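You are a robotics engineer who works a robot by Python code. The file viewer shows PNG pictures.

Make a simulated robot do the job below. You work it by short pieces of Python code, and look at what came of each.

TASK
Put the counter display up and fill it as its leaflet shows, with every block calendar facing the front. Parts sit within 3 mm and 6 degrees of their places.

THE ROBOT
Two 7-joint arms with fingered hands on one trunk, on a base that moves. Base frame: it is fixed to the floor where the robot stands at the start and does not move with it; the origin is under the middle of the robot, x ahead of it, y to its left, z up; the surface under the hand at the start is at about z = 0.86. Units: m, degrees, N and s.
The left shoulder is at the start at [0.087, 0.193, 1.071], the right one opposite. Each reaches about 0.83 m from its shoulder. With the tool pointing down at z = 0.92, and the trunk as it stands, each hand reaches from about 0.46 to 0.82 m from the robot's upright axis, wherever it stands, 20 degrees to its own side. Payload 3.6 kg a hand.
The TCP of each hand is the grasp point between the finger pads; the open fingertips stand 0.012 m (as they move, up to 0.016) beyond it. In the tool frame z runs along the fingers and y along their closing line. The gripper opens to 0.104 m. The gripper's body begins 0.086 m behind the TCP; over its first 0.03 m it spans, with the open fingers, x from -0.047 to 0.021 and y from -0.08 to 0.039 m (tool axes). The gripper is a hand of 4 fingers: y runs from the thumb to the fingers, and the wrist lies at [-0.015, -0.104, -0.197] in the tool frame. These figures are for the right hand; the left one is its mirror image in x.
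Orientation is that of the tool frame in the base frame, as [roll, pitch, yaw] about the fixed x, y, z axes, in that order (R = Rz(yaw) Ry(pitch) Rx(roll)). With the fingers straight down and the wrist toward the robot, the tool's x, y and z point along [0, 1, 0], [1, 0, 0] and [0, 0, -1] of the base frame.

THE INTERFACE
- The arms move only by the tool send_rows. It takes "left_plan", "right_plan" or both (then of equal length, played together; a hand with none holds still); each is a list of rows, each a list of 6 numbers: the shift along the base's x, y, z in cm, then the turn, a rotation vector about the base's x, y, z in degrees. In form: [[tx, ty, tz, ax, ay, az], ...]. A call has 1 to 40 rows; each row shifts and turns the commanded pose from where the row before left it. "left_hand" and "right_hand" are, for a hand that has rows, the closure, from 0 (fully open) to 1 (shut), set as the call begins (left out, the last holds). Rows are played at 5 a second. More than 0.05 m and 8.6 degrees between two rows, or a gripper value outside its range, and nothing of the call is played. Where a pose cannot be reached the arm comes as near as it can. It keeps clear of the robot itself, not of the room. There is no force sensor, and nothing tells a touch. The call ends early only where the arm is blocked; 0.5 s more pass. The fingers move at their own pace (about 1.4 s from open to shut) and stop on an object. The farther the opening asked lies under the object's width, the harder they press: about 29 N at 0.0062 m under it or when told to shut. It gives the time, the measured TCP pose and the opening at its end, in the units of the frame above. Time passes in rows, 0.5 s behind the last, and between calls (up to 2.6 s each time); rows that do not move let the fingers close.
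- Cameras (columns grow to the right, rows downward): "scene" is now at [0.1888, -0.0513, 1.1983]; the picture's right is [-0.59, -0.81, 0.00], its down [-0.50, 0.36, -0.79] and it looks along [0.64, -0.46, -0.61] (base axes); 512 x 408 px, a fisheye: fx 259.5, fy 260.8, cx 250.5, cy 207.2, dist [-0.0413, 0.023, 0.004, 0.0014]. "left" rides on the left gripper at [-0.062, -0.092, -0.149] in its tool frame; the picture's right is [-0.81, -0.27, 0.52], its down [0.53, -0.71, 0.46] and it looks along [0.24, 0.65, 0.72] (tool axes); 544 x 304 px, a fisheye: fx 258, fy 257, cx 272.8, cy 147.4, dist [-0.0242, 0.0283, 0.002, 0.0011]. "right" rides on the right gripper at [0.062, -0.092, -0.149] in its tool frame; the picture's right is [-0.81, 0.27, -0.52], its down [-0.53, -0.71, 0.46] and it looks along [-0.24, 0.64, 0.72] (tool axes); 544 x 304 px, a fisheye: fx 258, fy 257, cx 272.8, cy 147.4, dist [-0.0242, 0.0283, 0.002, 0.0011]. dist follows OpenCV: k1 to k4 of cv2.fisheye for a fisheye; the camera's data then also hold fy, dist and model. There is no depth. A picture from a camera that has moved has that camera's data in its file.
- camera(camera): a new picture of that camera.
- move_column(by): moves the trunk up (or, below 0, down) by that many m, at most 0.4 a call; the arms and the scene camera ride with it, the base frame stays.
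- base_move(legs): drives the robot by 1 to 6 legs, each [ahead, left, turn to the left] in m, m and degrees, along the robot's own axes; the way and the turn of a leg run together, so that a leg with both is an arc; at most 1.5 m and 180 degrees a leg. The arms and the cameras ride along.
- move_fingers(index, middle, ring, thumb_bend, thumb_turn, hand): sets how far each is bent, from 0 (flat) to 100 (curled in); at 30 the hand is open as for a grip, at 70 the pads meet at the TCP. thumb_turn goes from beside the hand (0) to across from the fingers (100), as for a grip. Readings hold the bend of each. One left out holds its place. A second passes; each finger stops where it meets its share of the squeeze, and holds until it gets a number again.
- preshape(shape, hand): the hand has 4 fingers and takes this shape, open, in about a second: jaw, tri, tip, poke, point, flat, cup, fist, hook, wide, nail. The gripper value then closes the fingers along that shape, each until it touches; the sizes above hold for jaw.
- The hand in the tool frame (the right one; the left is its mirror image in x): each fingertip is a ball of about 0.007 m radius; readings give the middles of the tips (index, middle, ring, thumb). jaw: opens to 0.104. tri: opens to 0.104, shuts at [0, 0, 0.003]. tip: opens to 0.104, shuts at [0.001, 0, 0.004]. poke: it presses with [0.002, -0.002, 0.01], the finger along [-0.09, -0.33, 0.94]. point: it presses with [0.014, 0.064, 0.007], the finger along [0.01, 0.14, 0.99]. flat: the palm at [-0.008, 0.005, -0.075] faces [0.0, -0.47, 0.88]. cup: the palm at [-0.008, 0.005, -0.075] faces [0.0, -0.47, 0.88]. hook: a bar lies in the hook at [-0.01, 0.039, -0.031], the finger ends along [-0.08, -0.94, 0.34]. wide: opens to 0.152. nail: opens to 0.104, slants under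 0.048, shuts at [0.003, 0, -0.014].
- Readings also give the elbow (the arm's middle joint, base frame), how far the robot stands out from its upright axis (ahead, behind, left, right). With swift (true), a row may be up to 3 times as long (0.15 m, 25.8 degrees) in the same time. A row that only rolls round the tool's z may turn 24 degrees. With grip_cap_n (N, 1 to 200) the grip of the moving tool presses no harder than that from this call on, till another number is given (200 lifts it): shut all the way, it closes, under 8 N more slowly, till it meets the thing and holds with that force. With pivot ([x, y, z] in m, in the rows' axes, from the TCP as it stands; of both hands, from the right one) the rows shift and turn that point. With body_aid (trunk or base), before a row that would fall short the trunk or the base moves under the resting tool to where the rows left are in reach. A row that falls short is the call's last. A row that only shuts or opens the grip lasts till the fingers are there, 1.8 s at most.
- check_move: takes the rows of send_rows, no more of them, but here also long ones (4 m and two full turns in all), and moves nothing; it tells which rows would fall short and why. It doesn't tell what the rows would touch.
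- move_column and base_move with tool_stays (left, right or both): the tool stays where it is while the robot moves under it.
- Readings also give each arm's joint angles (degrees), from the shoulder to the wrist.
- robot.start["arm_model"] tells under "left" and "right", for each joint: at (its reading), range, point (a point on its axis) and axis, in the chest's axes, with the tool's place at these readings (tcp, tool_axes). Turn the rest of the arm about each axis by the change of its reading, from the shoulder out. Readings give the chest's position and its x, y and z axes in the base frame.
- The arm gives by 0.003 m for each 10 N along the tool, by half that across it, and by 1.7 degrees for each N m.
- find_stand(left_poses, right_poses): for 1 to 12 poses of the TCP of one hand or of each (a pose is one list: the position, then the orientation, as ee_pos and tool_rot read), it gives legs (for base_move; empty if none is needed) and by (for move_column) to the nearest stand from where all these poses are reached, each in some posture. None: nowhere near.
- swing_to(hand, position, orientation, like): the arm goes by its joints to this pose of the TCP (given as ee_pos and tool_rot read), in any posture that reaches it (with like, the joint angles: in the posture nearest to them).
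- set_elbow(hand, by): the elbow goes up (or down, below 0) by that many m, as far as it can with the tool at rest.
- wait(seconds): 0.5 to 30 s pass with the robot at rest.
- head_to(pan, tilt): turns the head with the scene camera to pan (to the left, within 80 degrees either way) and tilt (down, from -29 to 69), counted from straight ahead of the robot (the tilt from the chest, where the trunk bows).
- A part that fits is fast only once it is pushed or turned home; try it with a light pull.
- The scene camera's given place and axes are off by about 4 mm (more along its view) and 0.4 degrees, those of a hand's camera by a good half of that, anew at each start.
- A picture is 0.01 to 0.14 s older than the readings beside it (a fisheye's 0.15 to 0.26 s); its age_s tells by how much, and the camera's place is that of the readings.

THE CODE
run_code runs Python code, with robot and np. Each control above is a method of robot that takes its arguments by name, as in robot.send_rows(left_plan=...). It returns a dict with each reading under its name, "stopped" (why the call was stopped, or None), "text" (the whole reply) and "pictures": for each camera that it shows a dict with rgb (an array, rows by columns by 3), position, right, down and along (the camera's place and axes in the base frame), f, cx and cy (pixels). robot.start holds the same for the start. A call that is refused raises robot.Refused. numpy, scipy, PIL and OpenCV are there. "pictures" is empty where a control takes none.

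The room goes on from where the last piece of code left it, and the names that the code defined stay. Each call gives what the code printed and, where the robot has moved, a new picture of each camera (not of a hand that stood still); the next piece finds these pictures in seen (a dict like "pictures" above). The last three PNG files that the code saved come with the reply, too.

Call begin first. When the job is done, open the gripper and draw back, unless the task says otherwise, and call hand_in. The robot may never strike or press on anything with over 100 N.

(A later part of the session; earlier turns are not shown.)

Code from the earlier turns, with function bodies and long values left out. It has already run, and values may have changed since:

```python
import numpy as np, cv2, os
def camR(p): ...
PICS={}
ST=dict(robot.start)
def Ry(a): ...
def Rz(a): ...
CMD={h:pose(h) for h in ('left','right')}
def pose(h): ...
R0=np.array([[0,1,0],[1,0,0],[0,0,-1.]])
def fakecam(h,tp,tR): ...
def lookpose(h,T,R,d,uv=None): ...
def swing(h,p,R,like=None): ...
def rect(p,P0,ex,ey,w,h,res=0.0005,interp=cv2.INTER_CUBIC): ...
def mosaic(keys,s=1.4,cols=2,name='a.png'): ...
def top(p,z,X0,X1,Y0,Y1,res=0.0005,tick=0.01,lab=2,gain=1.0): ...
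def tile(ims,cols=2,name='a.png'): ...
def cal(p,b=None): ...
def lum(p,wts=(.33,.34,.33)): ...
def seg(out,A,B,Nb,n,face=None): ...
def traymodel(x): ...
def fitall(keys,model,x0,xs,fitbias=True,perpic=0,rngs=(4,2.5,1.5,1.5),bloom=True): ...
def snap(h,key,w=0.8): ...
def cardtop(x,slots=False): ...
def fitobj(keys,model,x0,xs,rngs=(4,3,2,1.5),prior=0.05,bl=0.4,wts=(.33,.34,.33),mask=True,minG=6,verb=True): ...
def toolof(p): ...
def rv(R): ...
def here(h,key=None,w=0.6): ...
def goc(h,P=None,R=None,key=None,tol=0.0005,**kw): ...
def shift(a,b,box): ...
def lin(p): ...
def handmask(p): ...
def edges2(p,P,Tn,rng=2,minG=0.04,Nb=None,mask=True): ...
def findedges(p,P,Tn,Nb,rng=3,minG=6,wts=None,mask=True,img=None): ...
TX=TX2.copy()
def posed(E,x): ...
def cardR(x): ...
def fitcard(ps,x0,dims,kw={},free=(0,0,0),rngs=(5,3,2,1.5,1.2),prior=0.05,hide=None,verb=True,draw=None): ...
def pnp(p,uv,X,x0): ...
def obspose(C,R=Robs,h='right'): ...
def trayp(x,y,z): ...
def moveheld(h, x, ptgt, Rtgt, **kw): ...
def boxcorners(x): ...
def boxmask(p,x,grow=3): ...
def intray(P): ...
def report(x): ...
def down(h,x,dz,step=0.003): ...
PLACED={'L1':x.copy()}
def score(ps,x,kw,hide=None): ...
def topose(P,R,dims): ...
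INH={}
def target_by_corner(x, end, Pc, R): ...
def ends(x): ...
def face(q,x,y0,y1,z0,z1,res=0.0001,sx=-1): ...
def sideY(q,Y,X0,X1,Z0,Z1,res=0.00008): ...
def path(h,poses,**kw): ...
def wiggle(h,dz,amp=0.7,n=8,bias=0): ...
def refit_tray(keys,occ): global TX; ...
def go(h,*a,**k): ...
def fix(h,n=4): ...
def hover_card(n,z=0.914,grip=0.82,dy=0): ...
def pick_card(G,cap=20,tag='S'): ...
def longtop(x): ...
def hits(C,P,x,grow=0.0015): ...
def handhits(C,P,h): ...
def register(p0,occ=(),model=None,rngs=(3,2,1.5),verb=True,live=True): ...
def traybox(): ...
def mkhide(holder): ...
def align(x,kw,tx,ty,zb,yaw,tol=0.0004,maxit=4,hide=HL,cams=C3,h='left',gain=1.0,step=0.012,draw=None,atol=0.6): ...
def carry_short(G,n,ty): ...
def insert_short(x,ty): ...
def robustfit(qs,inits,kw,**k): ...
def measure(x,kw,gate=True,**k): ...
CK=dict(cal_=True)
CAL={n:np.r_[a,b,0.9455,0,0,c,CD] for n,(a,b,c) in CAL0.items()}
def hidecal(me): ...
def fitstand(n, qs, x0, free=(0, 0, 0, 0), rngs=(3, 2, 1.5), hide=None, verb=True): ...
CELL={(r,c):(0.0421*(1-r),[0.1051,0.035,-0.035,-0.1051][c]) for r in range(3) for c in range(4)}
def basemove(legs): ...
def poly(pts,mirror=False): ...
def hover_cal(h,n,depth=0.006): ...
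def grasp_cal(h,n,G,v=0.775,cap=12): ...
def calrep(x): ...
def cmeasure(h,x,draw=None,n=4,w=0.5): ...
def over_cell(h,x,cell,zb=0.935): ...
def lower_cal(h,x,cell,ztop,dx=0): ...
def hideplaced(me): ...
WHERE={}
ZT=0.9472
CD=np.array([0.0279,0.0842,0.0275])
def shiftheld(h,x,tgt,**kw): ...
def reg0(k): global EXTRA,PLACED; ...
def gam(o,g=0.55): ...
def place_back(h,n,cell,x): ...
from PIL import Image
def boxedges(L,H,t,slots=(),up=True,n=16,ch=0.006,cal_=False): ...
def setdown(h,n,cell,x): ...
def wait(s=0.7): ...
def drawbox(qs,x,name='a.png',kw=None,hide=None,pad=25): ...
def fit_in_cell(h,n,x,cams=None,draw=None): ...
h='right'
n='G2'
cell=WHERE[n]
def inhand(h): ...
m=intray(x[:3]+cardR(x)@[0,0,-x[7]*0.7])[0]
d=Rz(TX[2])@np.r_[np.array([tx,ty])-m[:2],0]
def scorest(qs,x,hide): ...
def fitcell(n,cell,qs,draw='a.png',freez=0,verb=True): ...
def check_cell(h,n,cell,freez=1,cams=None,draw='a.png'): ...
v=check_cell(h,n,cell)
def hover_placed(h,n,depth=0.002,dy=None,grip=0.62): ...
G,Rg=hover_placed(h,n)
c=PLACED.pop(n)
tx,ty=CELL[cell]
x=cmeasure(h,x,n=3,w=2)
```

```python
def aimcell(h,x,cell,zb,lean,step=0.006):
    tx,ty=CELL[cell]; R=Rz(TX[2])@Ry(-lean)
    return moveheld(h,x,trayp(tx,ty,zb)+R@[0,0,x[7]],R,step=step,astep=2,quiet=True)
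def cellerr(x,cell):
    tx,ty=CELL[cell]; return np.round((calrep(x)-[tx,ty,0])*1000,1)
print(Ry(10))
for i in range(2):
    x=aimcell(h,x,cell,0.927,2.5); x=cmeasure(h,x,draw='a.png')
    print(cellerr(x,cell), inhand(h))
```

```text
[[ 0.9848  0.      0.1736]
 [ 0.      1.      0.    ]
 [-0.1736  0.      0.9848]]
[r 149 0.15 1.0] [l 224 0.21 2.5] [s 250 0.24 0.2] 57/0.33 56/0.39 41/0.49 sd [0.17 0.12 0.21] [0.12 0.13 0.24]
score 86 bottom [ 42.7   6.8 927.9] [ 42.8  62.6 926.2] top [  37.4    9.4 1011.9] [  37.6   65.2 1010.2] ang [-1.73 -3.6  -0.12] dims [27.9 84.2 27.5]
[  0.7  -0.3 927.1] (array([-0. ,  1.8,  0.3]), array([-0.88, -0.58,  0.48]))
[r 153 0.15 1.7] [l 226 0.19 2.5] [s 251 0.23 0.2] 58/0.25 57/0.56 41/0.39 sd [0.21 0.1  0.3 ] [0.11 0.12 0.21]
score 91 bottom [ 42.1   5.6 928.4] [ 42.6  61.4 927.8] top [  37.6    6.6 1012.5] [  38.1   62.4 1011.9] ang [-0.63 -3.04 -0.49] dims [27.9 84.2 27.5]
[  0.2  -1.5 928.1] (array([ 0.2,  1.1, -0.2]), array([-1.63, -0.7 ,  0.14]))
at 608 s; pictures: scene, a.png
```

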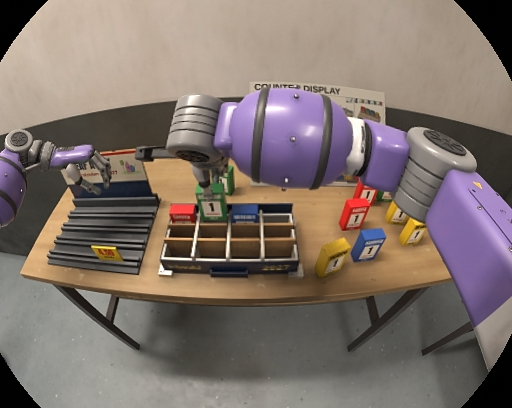

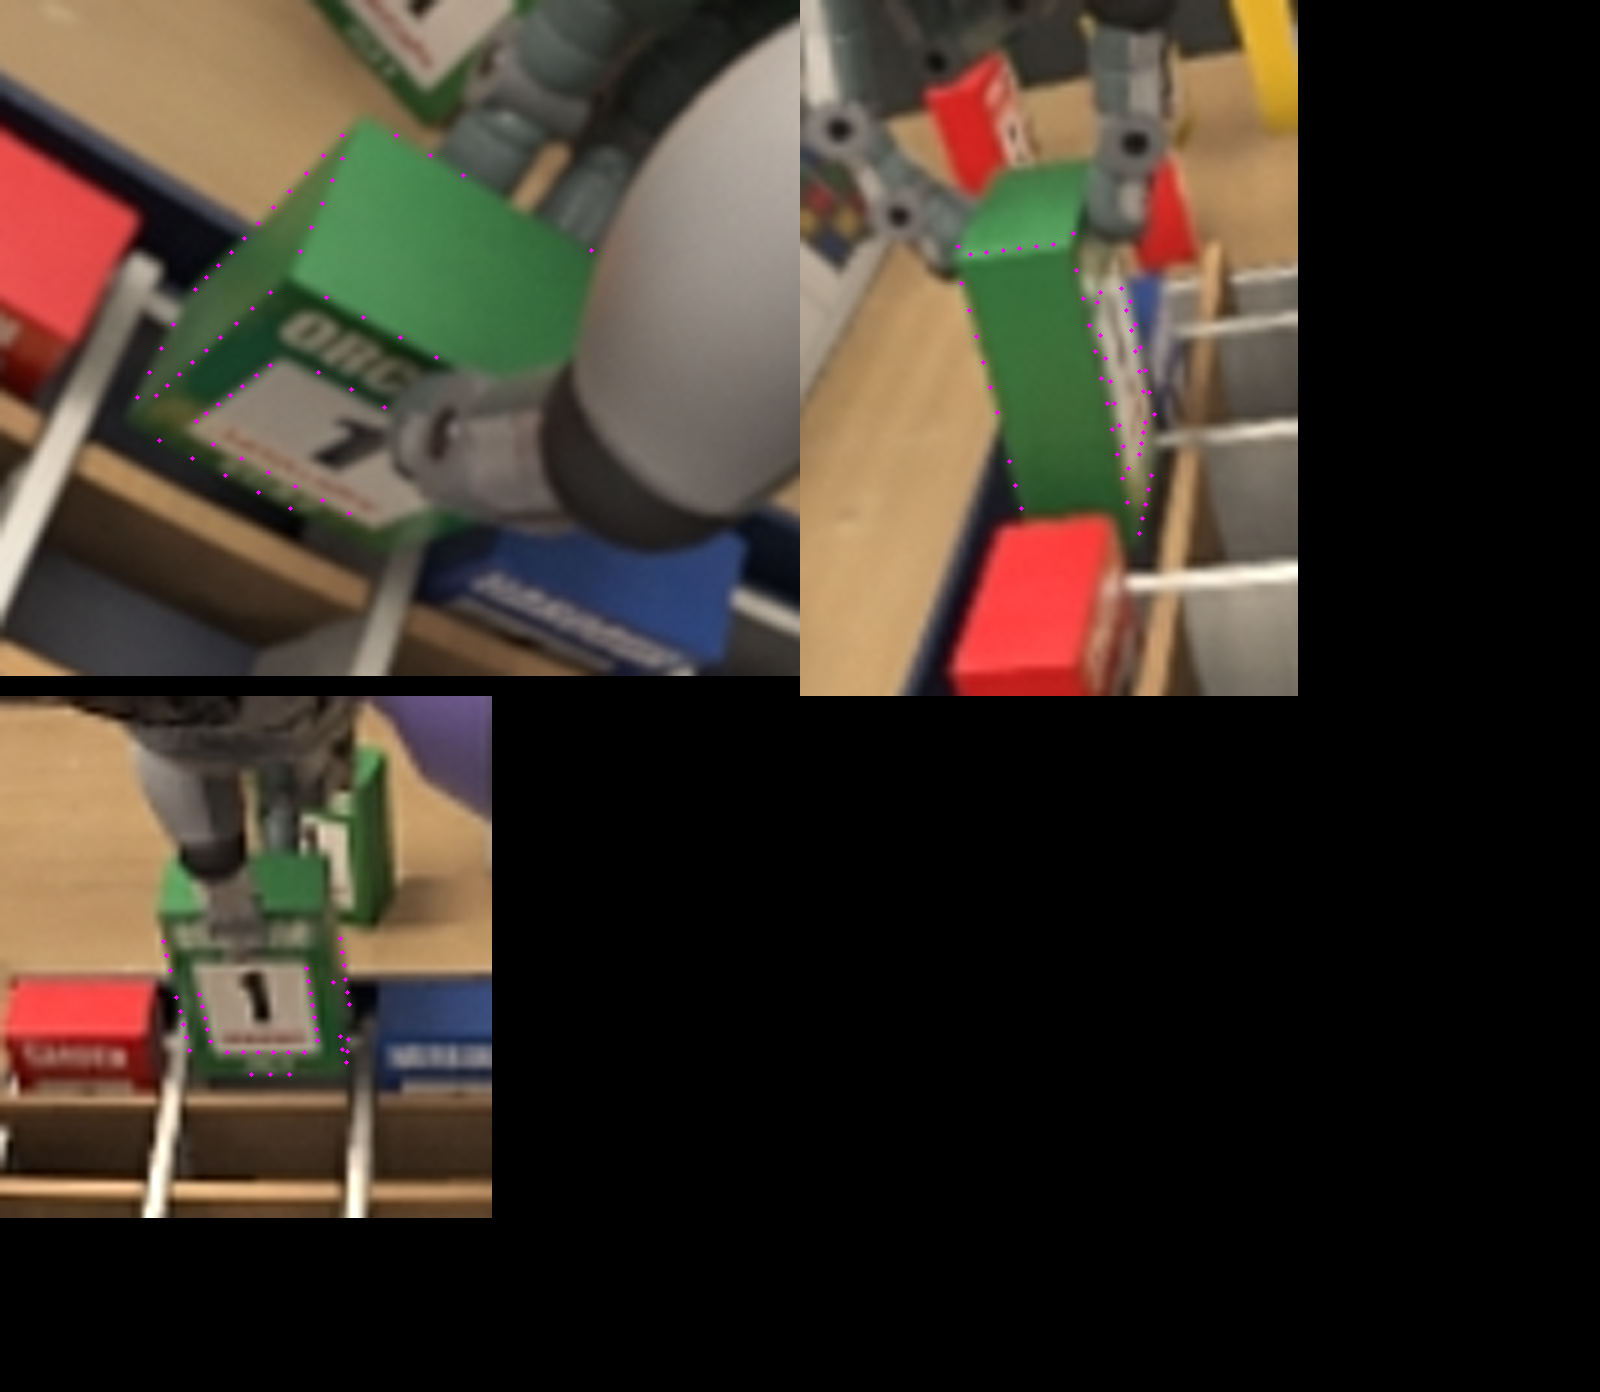

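```python
for dz in (0.02,-0.02,0.02,-0.02):
    x=shiftheld(h,x,x[:3]+[0,0,dz],step=0.01); x=cmeasure(h,x,n=3)
    print(cellerr(x,cell), inhand(h), ST[h+'_gripper_width'], ST[h+'_finger_bends'] if h+'_finger_bends' in ST else '')
print([k for k in ST if k.startswith('right')])
```

```text
[r 158 0.14 1.6] [l 228 0.20 2.4] [s 261 0.27 0.1] 62/0.26 63/0.50 50/0.20 sd [0.16 0.1  0.2 ] [0.11 0.11 0.18]
score 105 bottom [ 42.9   6.6 946.2] [ 43.8  62.4 946.6] top [  38.2    6.1 1030.3] [  39.1   61.9 1030.6] ang [ 0.34 -3.21 -0.92] dims [27.9 84.2 27.5]
[  1.3  -0.5 946.4] (array([-0. ,  1.9,  1.4]), array([-0.63, -0.91, -0.31])) 0.0221 
[r 157 0.14 0.8] [l 225 0.19 2.3] [s 255 0.27 0.2] 59/0.31 57/0.47 39/0.56 sd [0.19 0.13 0.26] [0.14 0.13 0.22]
score 84 bottom [ 40.6   5.  927.2] [ 41.1  60.8 926. ] top [  37.6    6.8 1011.3] [  38.1   62.6 1010.2] ang [-1.19 -2.03 -0.49] dims [27.9 84.2 27.5]
[ -1.3  -2.1 926.6] (array([0.4, 1.8, 0.9]), array([-2.17,  0.3 ,  0.15])) 0.0239 
[r 161 0.15 0.9] [l 227 0.20 2.5] [s 257 0.27 0.3] 61/0.26 62/0.42 51/0.46 sd [0.14 0.12 0.16] [0.13 0.11 0.2 ]
score 100 bottom [ 41.2   4.6 946.3] [ 41.5  60.4 945.2] top [  38.4    6.2 1030.4] [  38.7   62.  1029.4] ang [-1.08 -1.93 -0.26] dims [27.9 84.2 27.5]
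[ -0.7  -2.5 945.7] (array([0.2, 2.1, 1.3]), array([-2.06,  0.33,  0.34])) 0.0239 
[r 155 0.15 0.8] [l 226 0.20 2.4] [s 253 0.27 0.2] 60/0.36 54/0.55 43/0.44 sd [0.22 0.11 0.32] [0.13 0.14 0.2 ]
score 85 bottom [ 41.1   4.7 929.1] [ 41.8  60.5 927.9] top [  37.9    6.6 1013.2] [  38.6   62.4 1012. ] ang [-1.25 -2.2  -0.71] dims [27.9 84.2 27.5]
[ -0.6  -2.4 928.5] (array([0.5, 1.5, 0.5]), array([-2.28,  0.15, -0.07])) 0.0239 
['right_ee_pos', 'right_tool_rot', 'right_gripper_width', 'right_shape', 'right_bend', 'right_fingertips', 'right_joint angles', 'right_elbow', "right joints allow a turn about the tool's z of", 'right hand out of reach, approached as far as the arm can']
at 614 s; pictures: scene
```

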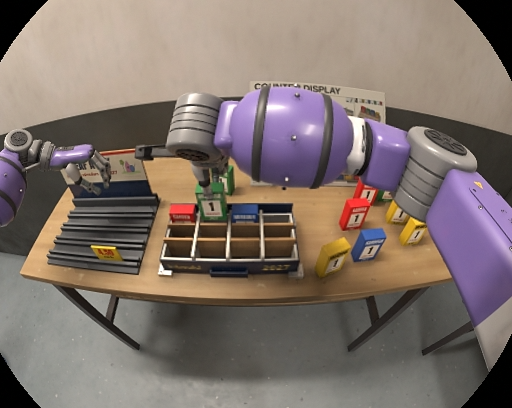

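```python
ZF=ZT-CD[1]
def lowz(x):
    R=cardR(x); return min((x[:3]+R@[sx*x[8]/2,sy*x[6],-x[7]])[2] for sx in (-1,1) for sy in (-1,1))
def centre(h,x,cell,dz=0,step=0.005):
    e=cellerr(x,cell)/1000; return shiftheld(h,x,x[:3]-Rz(TX[2])@np.r_[e[:2],0]+[0,0,dz],step=step)
def fit_lean(h,n,x,draw='a.png'):
    o='left' if h=='right' else 'right'; wait(0.5)
    qs=[register(snap(c,'k_'+c,0),[x],verb=False) for c in (h,o)]
    hide=hideplaced(n)
    v=fitstand(n,qs,x,free=(1,0,0,0),rngs=(3,2,1.5),hide=hide,verb=False)
    v6=fitcard(qs,v,v[6:],CK,rngs=(1.5,1.2),hide=hide,verb=False,prior=0.3)
    if draw: drawbox(qs,v,draw,hide=hide)
    print('  fixed-tilt foot',cellerr(v,cell_of(x)),'low %.1f'%((lowz(v)-ZF)*1000),'| free',cellerr(v6,cell_of(x)),np.round(v6[3:5],1),'vs',np.round(x[3:5],1),'yaw %.1f'%(v[5]-TX[2]),'w',ST[h+'_gripper_width'],'sc %.0f'%score(qs,v,CK,hide))
    return v,v6
def cell_of(x):
    b=calrep(x); return min(CELL,key=lambda k:np.hypot(*(b[:2]-CELL[k])))
x=centre(h,x,cell,-0.003)
x=shiftheld(h,x,x[:3]+[0,0,ZF+0.015-lowz(x)],step=0.012)
x=shiftheld(h,x,x[:3]+[0,0,ZF+0.003-lowz(x)],step=0.005)
v,v6=fit_lean(h,n,x)
```

```text
fixed-tilt foot [ -0.1  -0.1 865.7] low 1.5 | free [ -0.7  -0.1 865.7] [-1.3 -1.8] vs [-1.3 -2.2] yaw 0.8 w 0.0239 sc 24
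at 617 s; pictures: scene, right, a.png
```

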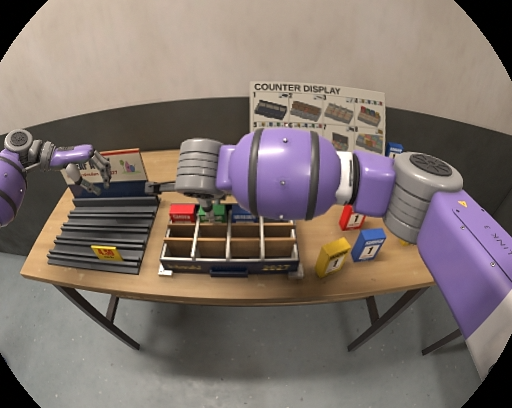

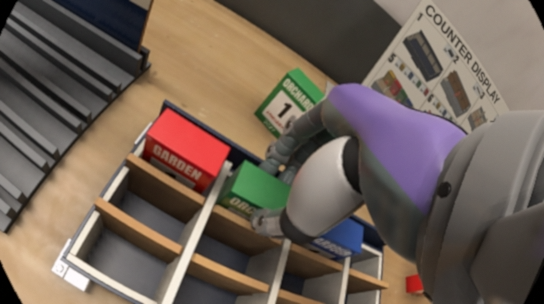

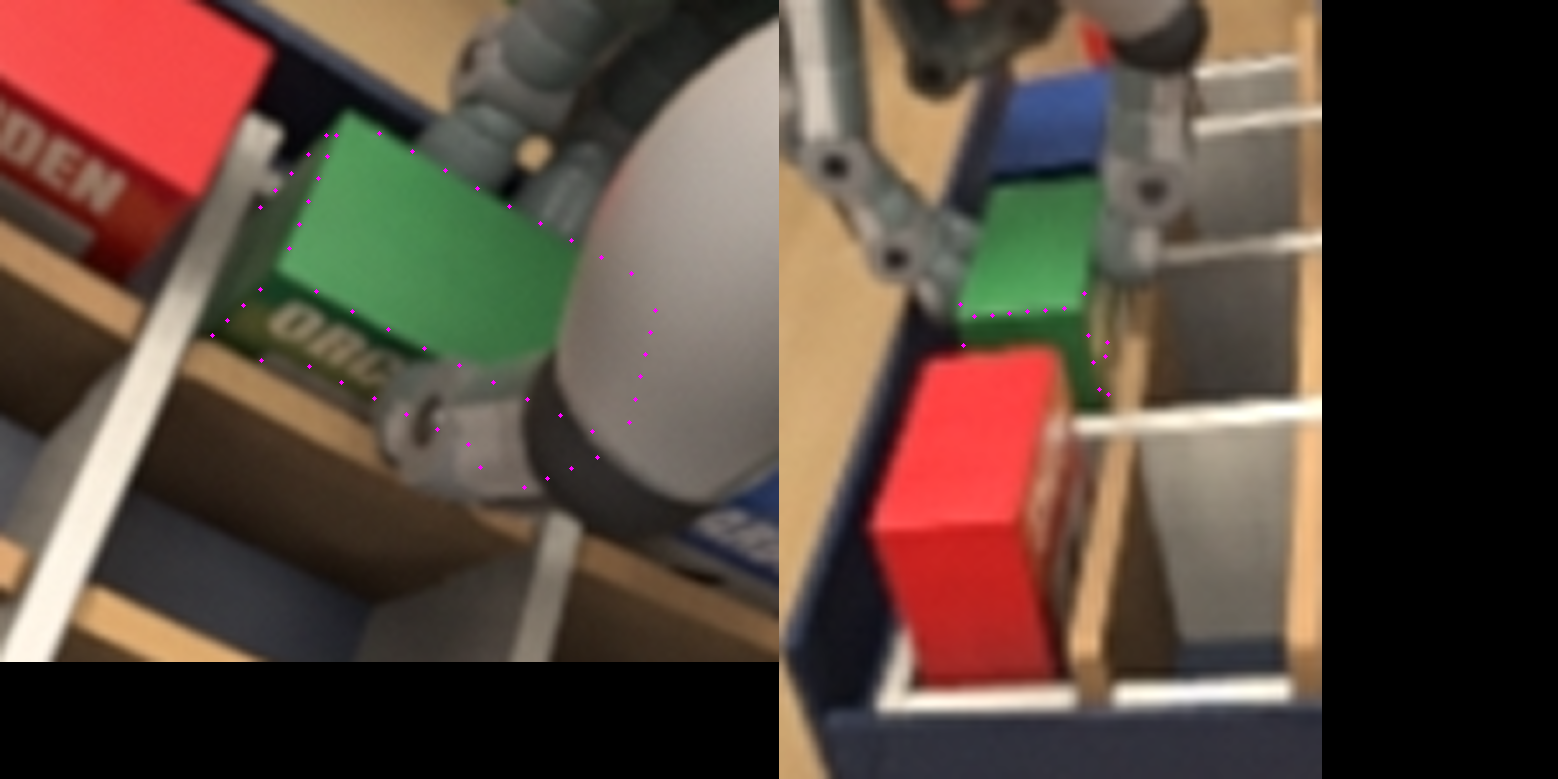

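```python
def release(h,n,cell,v,dn):
    go(h,CMD[h][0]+[0,0,-dn],step=0.002,quiet=True)
    go(h,grip=0.73,extra=3,quiet=True); INH.clear()
    go(h,CMD[h][0]+[-0.0005,0,0.014],step=0.003,quiet=True)
    go(h,CMD[h][0]+[0,-0.05 if h=='right' else 0.05,0.05],Rz(TX[2])@R0,quiet=True,grip=0.68)
    return check_cell(h,n,cell)
v=release(h,n,cell,v,0.0022)
```

```text
G2 in (0, 1) off mm [-0.6  3.1  0.3] yaw -2.1 score 46
at 622 s; pictures: scene, right, a.png
```

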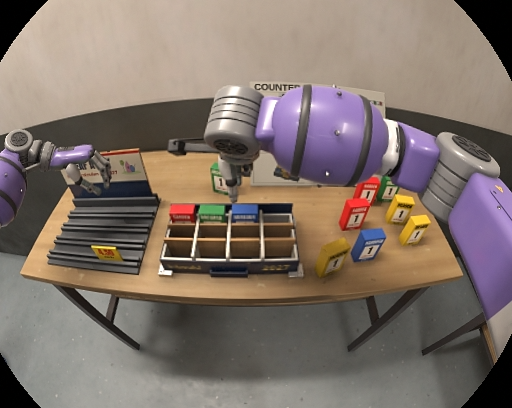

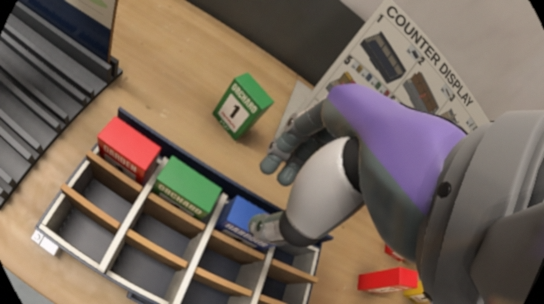

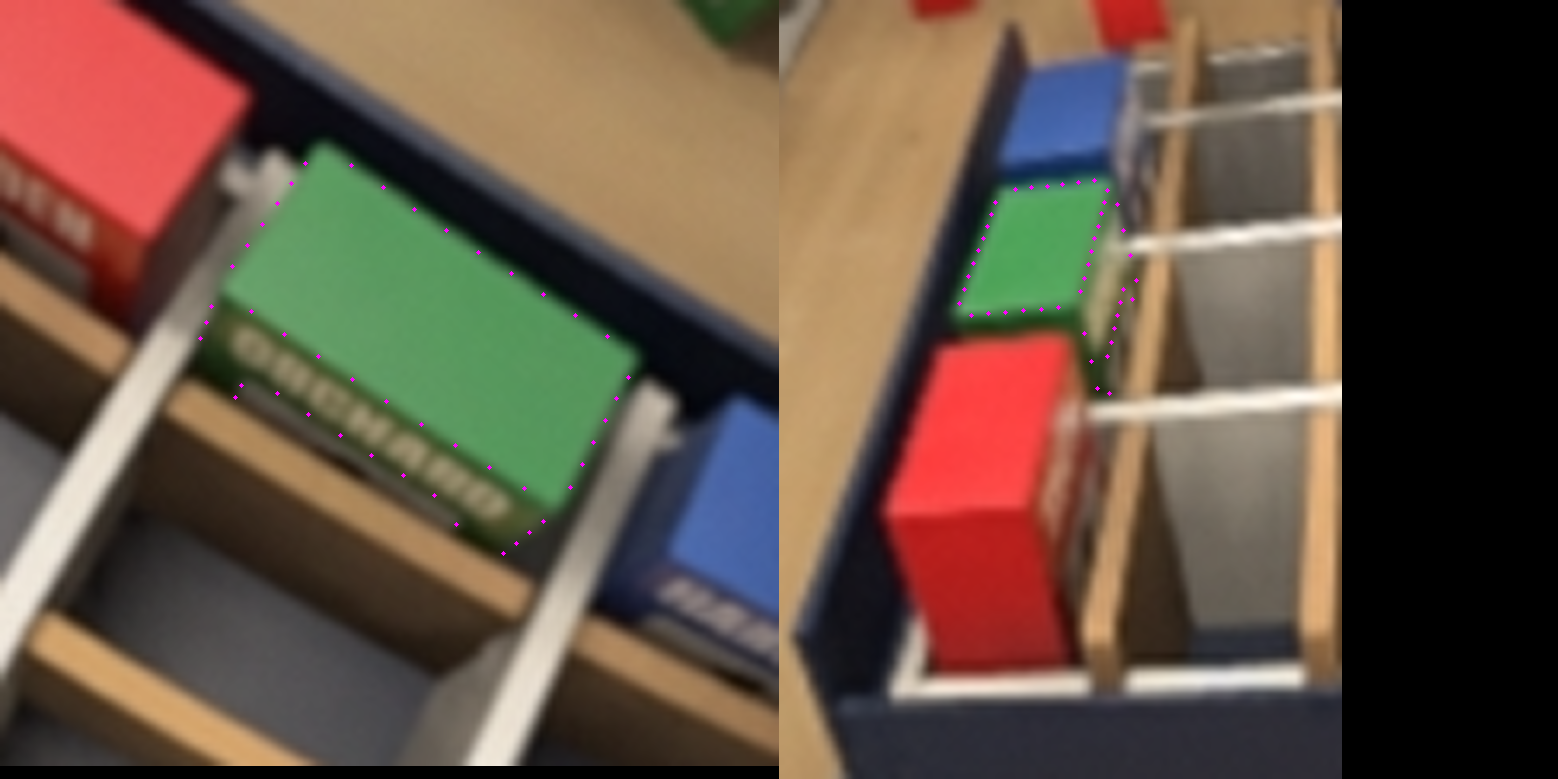

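```python
qs=[register(PICS['k_'+c],verb=False) for c in ('right','left')]
for k in ['R1','G2','B1']:
    v=fitstand(k,qs,PLACED[k],free=(1,1,0,1),rngs=(1.5,1.5),hide=hideplaced(k))
    print('   ',np.round((intray(v[:3])[0,:2]-CELL[WHERE[k]])*1000,1))
    v=fitstand(k,qs[:1],PLACED[k],free=(0,1,0,1),rngs=(1.5,1.5),hide=hideplaced(k))
    print('   ',np.round((intray(v[:3])[0,:2]-CELL[WHERE[k]])*1000,1))
print(PLACED.keys(), {k:np.round(v[6:]*1000,1) for k,v in PLACED.items()})
q=qs[0]; print(q['position'])
Image.fromarray(gam(top(q,ZT,0.46,0.53,0.06,0.29,res=0.00015),0.7)).save('a.png')
Image.fromarray(gam(top(q,0.9222,0.44,0.53,0.06,0.29,res=0.00015),0.7)).save('b.png')
```

```text
R1 102 res 0.25 [495.1 242.5 947.7] yaw -0.1 [27.7 84.2 27. ]
    [1.  1.1]
R1 51 res 0.20 [495.3 242.5 947.4] yaw -0.1 [27.7 84.2 27.1]
    [1.1 1.1]
G2 82 res 0.24 [494.2 174.5 947.6] yaw -1.5 [27.7 84.2 27. ]
    [-0.7  3.1]
G2 44 res 0.22 [494.3 174.5 947.5] yaw -1.5 [27.7 84.2 27.1]
    [-0.5  3.1]
B1 67 res 0.26 [496.3 101.5 947. ] yaw 0.1 [28.6 84.2 27. ]
    [0.7 0.1]
B1 30 res 0.53 [496.8 101.2 947.1] yaw 2.0 [28.8 84.2 26.4]
    [ 1.2 -0.1]
dict_keys(['L1', 'L2', 'S1', 'S2', 'S3', 'R1', 'B1', 'G2']) {'L1': array([140.3,  59.5,   5.6]), 'L2': array([140.3,  59.5,   5.6]), 'S1': array([63.9, 59.5,  5.8]), 'S2': array([63.9, 59.5,  5.8]), 'S3': array([63.9, 59.5,  5.8]), 'R1': array([27.9, 84.2, 27.5]), 'B1': array([27.9, 84.2, 27.5]), 'G2': array([27.9, 84.2, 27.5])}
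[0.397  0.1829 1.1597]
at 622 s; pictures: a.png, b.png
```

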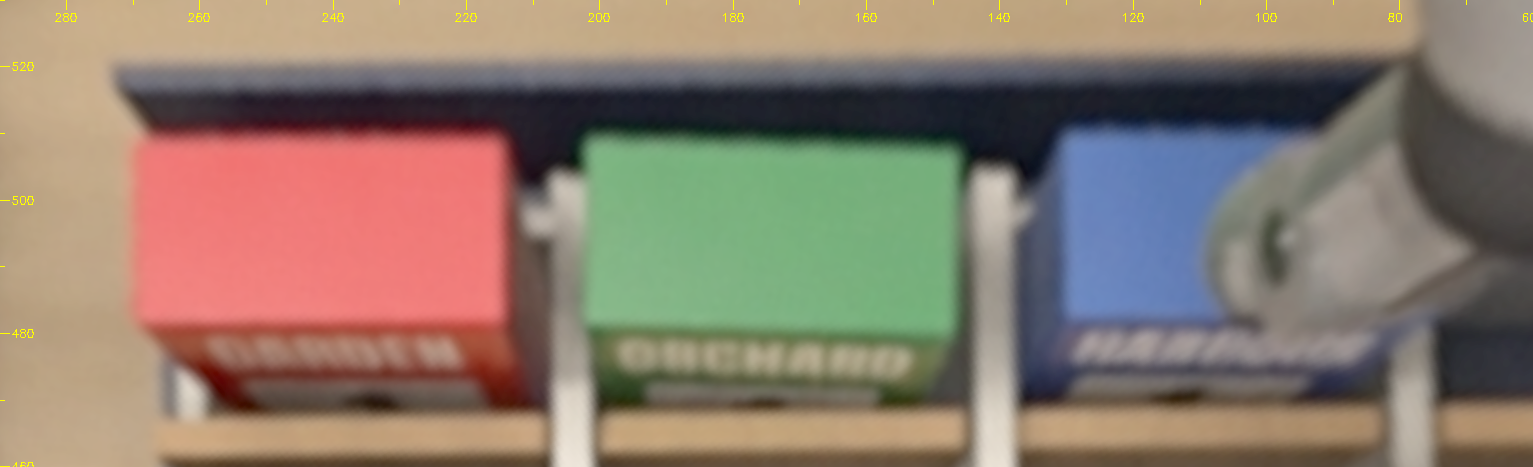

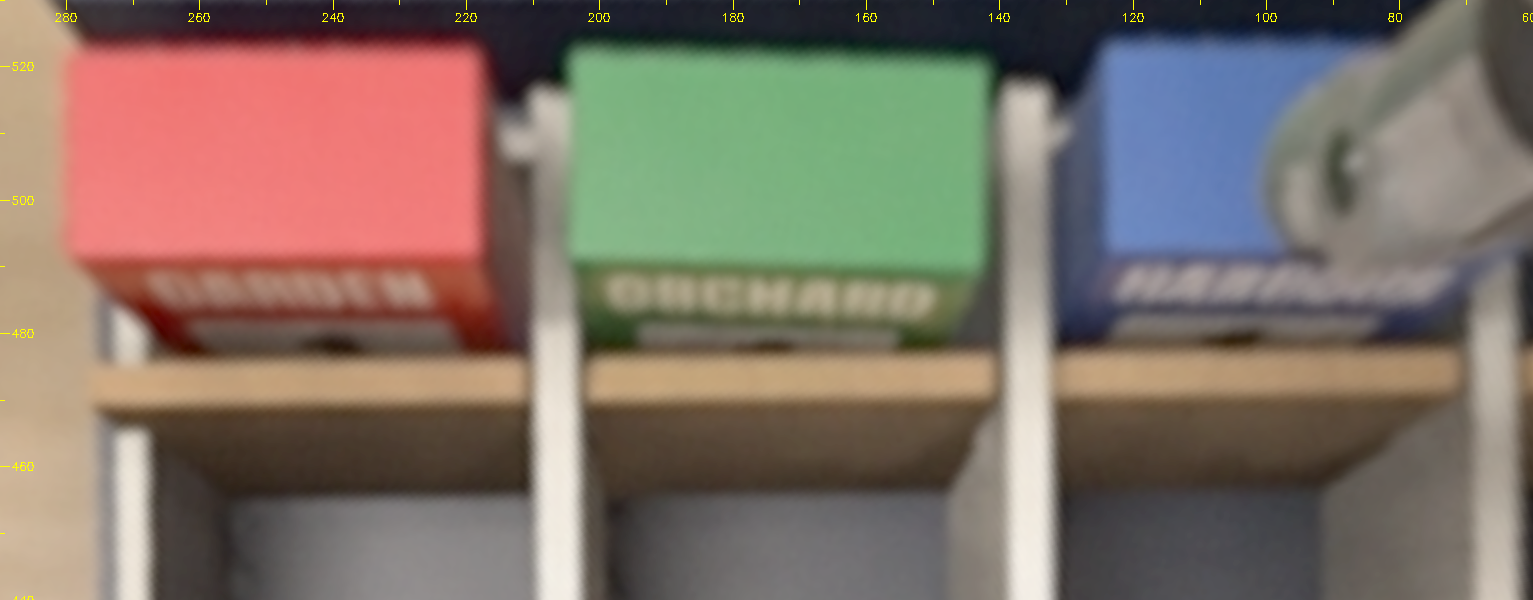

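```python
CD=np.array([0.0276,0.0842,0.0271])
for k in ['R1','G2','B1']: PLACED[k][6:]=CD
for k in CAL: CAL[k][6:]=CD
G,Rg=hover_placed(h,n,depth=0.003,dy=-0.0015)
go(h,G,Rg,step=0.008,quiet=True); go(h,grip=0.77,cap=200,extra=4,quiet=True); print(ST[h+'_gripper_width'],ST[h+'_fingertips'])
c=PLACED.pop(n); x=c.copy(); x[2]=ZT
x=shiftheld(h,x,x[:3]+[0,0,0.004],step=0.002)
tx,ty=CELL[cell]
x=shiftheld(h,x,trayp(tx,ty+0.001,ZT+0.012),step=0.004)
x=shiftheld(h,x,np.r_[x[:2],0.927+x[7]],step=0.012); INH.clear()
x=cmeasure(h,x,n=8); print(inhand(h),np.round((pose(h)[0]-x[:3])*1000,1),ST[h+'_gripper_width'])
for i in range(2):
    x=aimcell(h,x,cell,0.927,2.5); x=cmeasure(h,x,draw='a.png')
    print(cellerr(x,cell), inhand(h),ST[h+'_gripper_width'])
```

```text
fix right [-1.   1.4  1. ] [ 0.11  0.4  -0.04]
0.0246 [[0.0082, 0.0191, 0.0043], [-0.0087, 0.0195, 0.0037], [-0.0245, -0.0054, -0.0636], [0.0003, -0.0199, 0.0032]]
[r 154 0.14 2.1] [l 225 0.20 2.3] [s 251 0.24 0.1] 61/0.29 48/0.65 44/0.40 sd [0.15 0.1  0.2 ] [0.1  0.12 0.21]
score 86 bottom [ 39.5   7.8 924.7] [ 40.5  63.  925.5] top [  41.9    6.5 1008.8] [  42.9   61.7 1009.6] ang [ 0.87  1.62 -0.98] dims [27.6 84.2 27.1]
(array([-0.1,  2.2,  0.3]), array([0.61, 1.44, 1.02])) [ 0.2 -1.1 -1. ] 0.023
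[r 150 0.16 1.8] [l 225 0.21 2.4] [s 253 0.24 0.2] 63/0.31 55/0.55 39/0.49 sd [0.21 0.11 0.31] [0.11 0.12 0.18]
score 80 bottom [ 43.7   6.5 927. ] [ 43.6  61.7 926.2] top [  38.9    7.7 1011. ] [  38.8   62.9 1010.2] ang [-0.82 -3.27  0.19] dims [27.6 84.2 27.1]
[  1.6  -0.9 926.6] (array([-0.1,  1.9,  1.2]), array([-0.1 ,  0.63,  1.17])) 0.0247
[r 152 0.15 1.7] [l 225 0.19 2.4] [s 252 0.25 0.2] 61/0.45 57/0.56 36/0.61 sd [0.2  0.12 0.32] [0.12 0.14 0.22]
score 68 bottom [ 42.4   6.6 926.2] [ 41.9  61.8 925.9] top [  39.1    7.1 1010.4] [  38.6   62.2 1010. ] ang [-0.33 -2.26  0.48] dims [27.6 84.2 27.1]
[  0.1  -0.8 926.1] (array([-0.1,  2. ,  1.5]), array([-0.39,  0.82,  1.49])) 0.0232
at 634 s; pictures: scene, right, a.png
```

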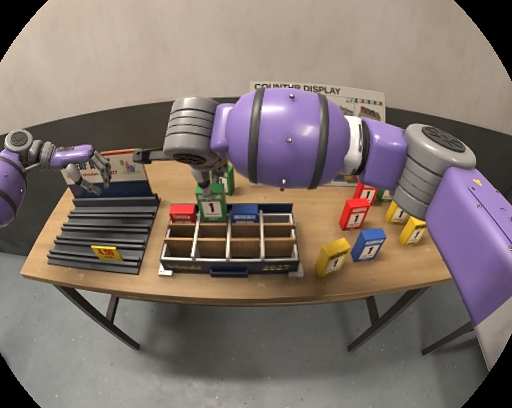

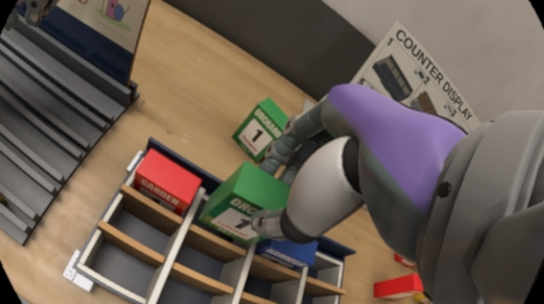

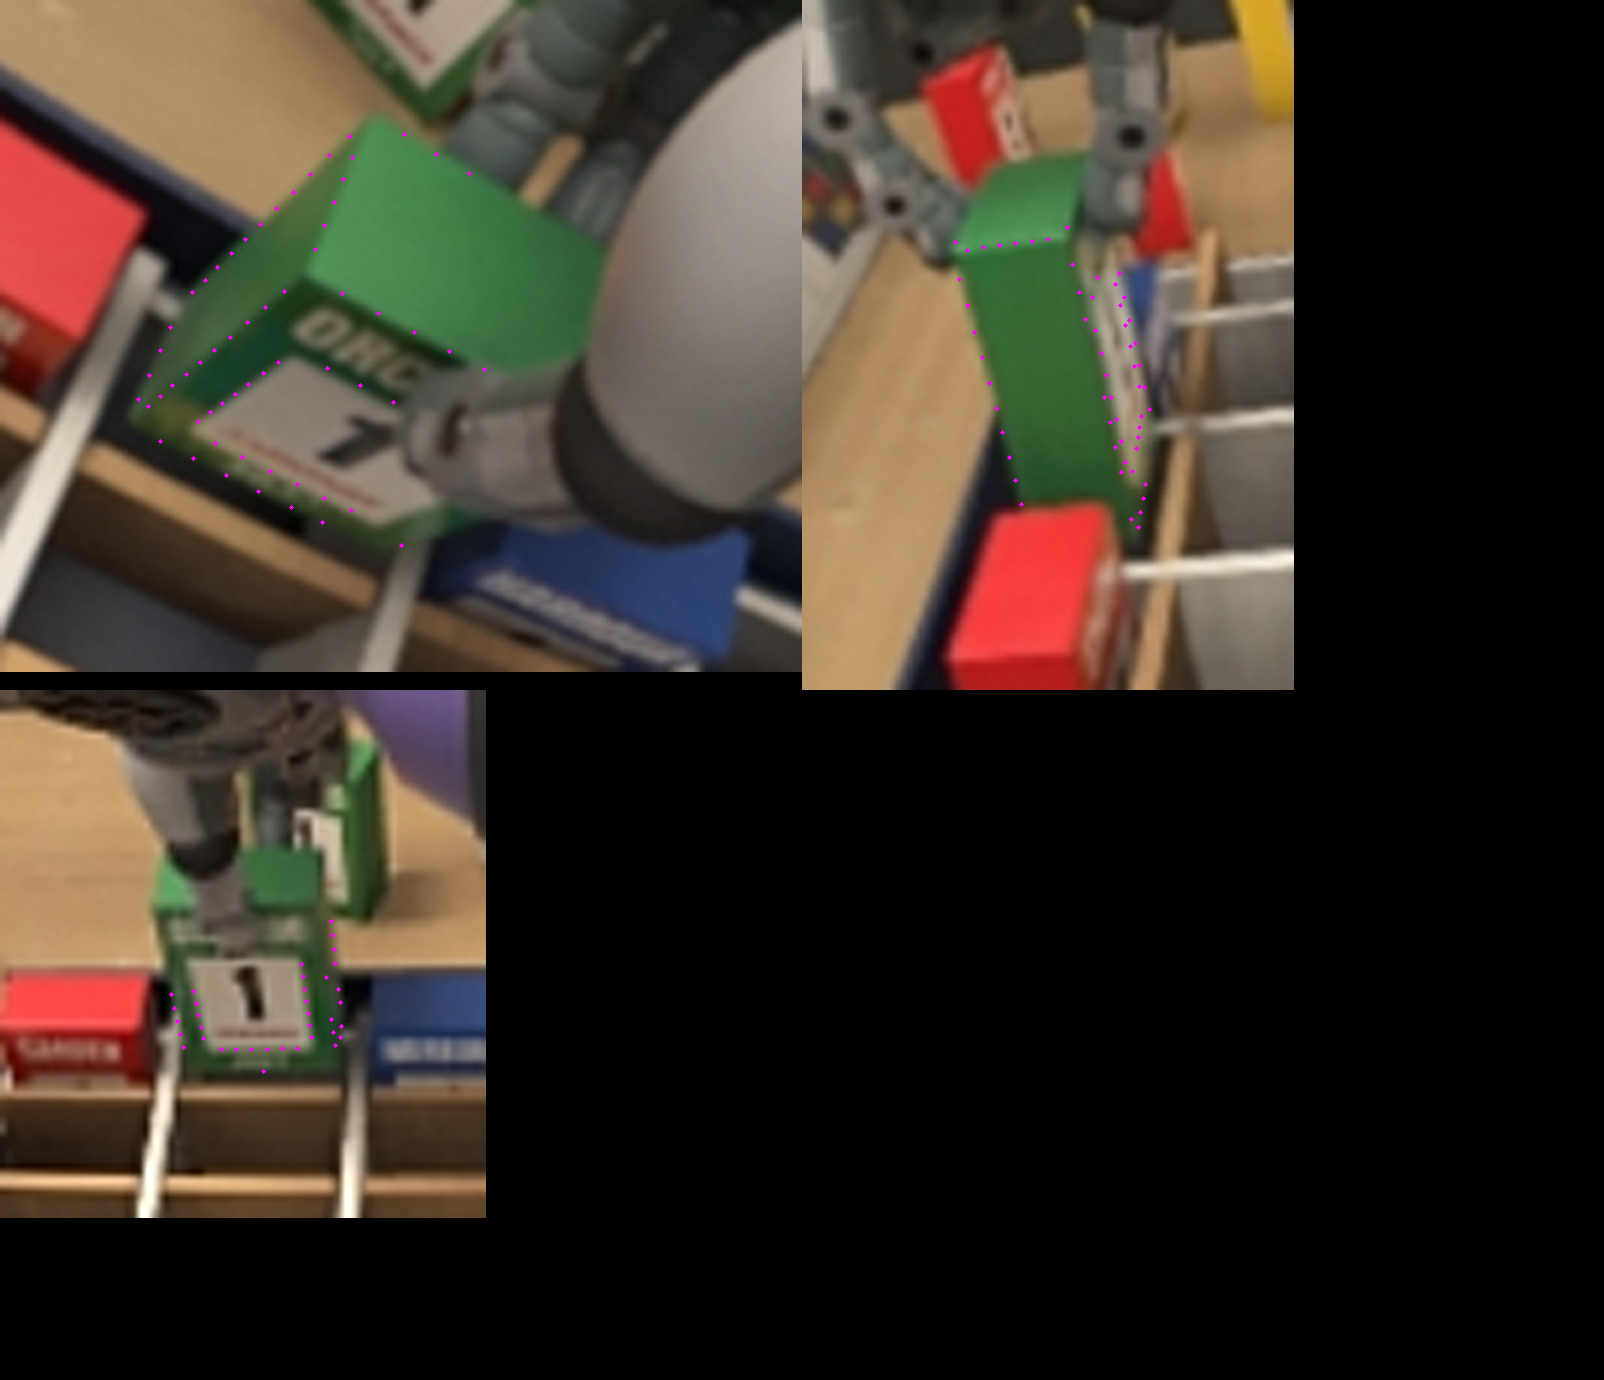

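```python
x=shiftheld(h,x,x[:3]+[0,0,-0.003],step=0.003)
x=shiftheld(h,x,x[:3]+[0,0,ZF+0.015-lowz(x)],step=0.012)
x=shiftheld(h,x,x[:3]+[0,0,ZF+0.003-lowz(x)],step=0.005)
v,v6=fit_lean(h,n,x); print(intray(v[:3])[0]-[tx,ty,0])
```

```text
fixed-tilt foot [  0.5  -0.4 868.2] low 4.6 | free [ -1.1  -1.5 868.6] [-1.1 -1.3] vs [-0.3 -2.3] yaw 2.8 w 0.0247 sc 21
[-0.0028 -0.0001  0.9524]
at 638 s; pictures: scene, right, a.png
```

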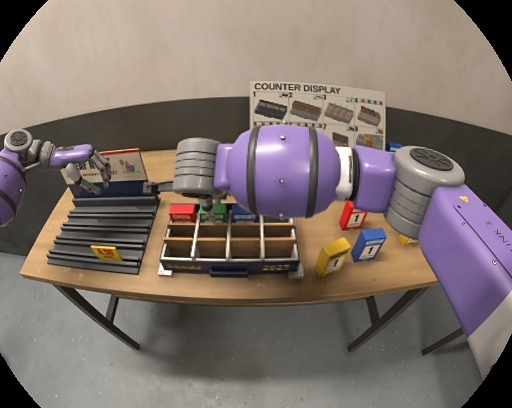

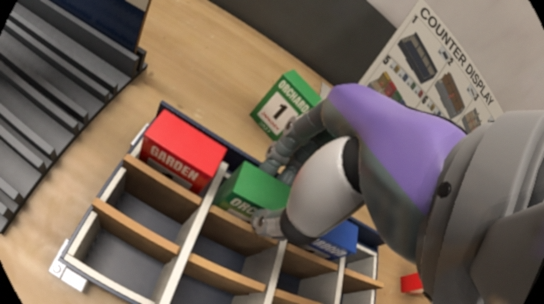

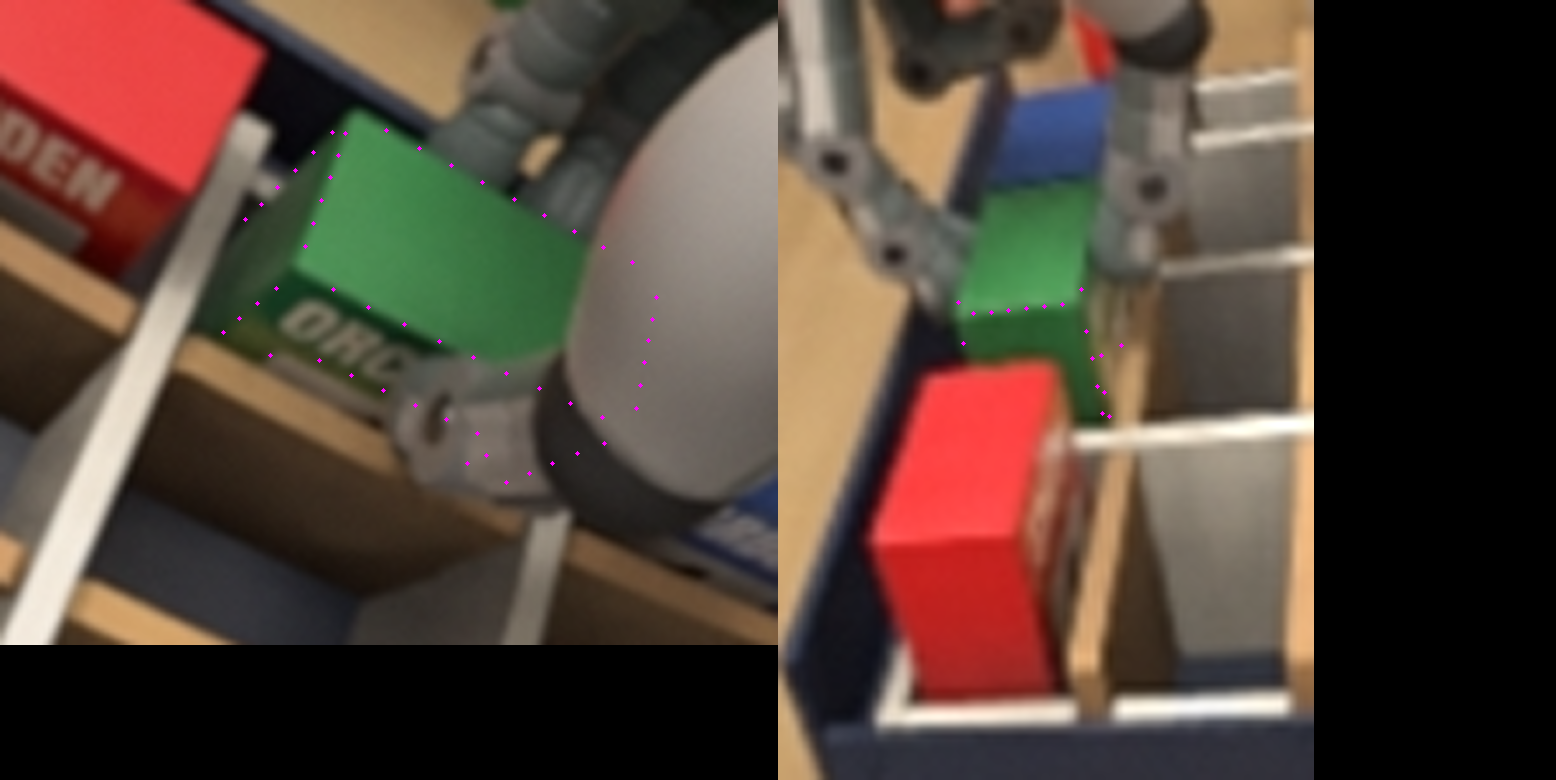

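```python
def viahand(h,x,key=None):
    q=register(PICS[key or 'k_'+h],[x],verb=False); C=camR(q)
    v=topose(q['position']+C@INH[h][0],C@INH[h][1],x[6:])
    print('  via hand: foot',cellerr(v,cell_of(x)),'low %.1f'%((lowz(v)-ZF)*1000),np.round(v[3:5],1),'yaw %.1f'%(v[5]-TX[2]),'| TCP z err %.1f'%((pose(h)[0][2]-CMD[h][0][2])*1000)); return v
vh=viahand(h,x)
lo=(lowz(v)+lowz(vh)+lowz(x))/3-ZF
go(h,CMD[h][0]+[0,0,-(lo-0.001)],step=0.002,quiet=True)
x[2]-=lo-0.001
v,v6=fit_lean(h,n,x); vh=viahand(h,x)
```

```text
via hand: foot [ -0.1  -0.4 868.2] low 4.5 [-0.3 -2.4] yaw 0.5 | TCP z err 0.7
  fixed-tilt foot [  0.1  -0.2 864.2] low 0.5 | free [  0.8  -0.5 864.1] [-0.5 -2.7] vs [-0.3 -2.3] yaw 2.6 w 0.0252 sc 22
  via hand: foot [ -0.1  -0.6 863.8] low 0.1 [-0.3 -2.3] yaw 0.5 | TCP z err -0.4
at 639 s; pictures: scene, right, a.png
```

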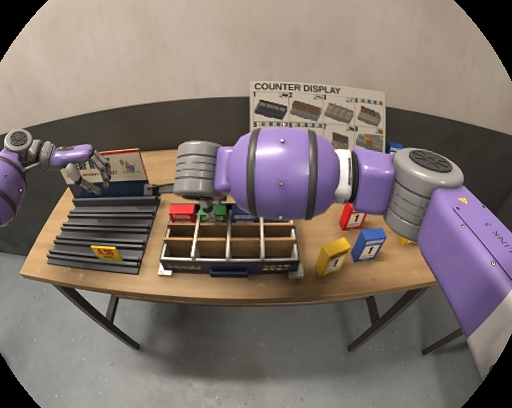

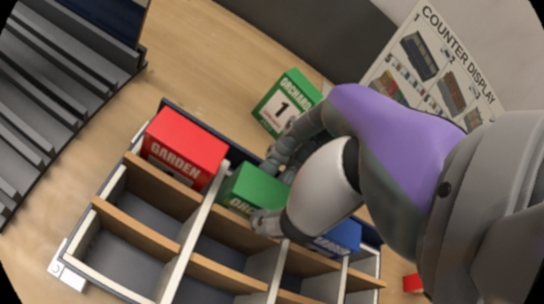

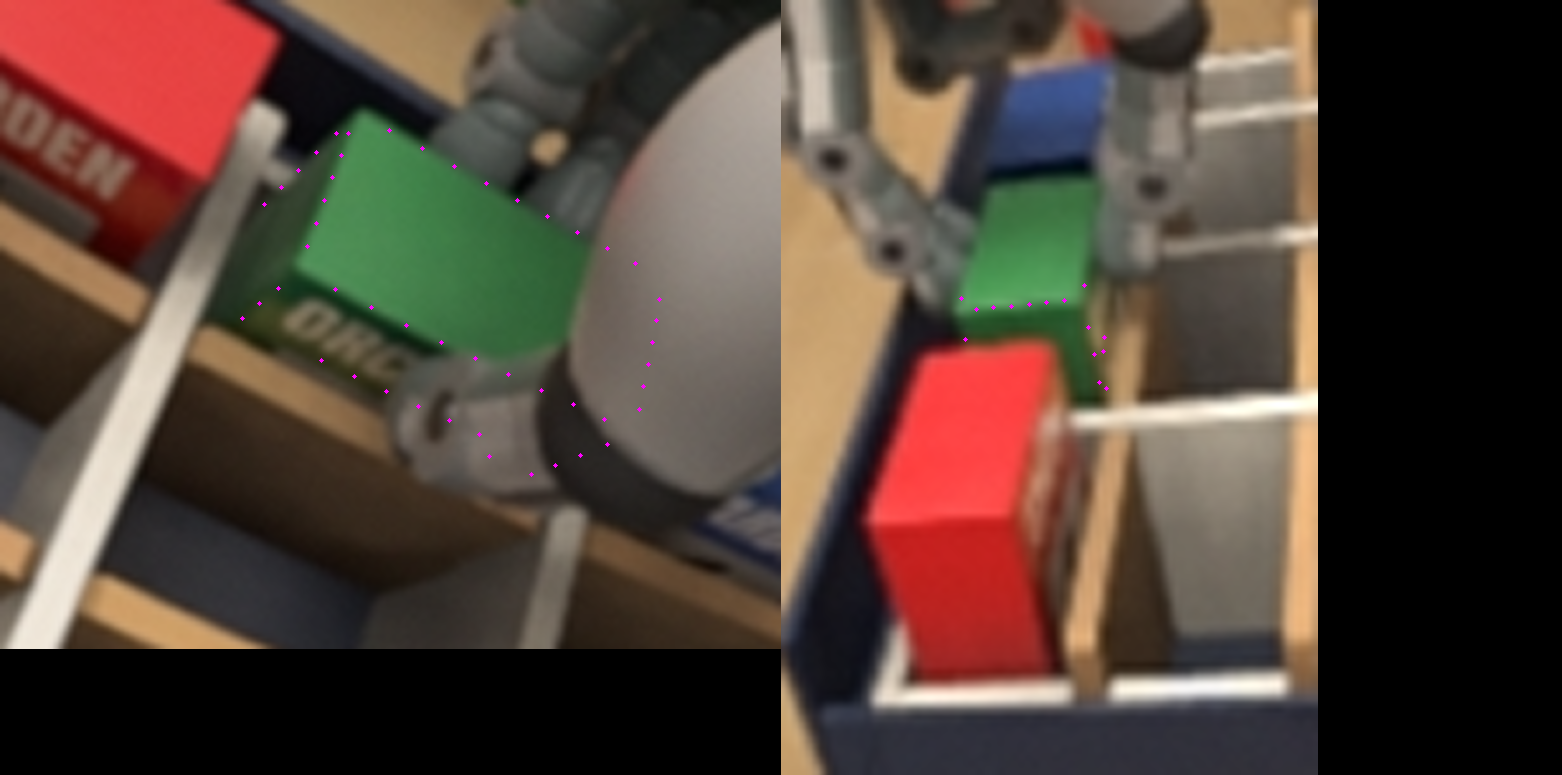

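```python
v=release(h,n,cell,v,0.0004)
```

```text
G2 in (0, 1) off mm [-1.3  0.1  0.4] yaw 1.0 score 52
at 644 s; pictures: scene, right, a.png
```

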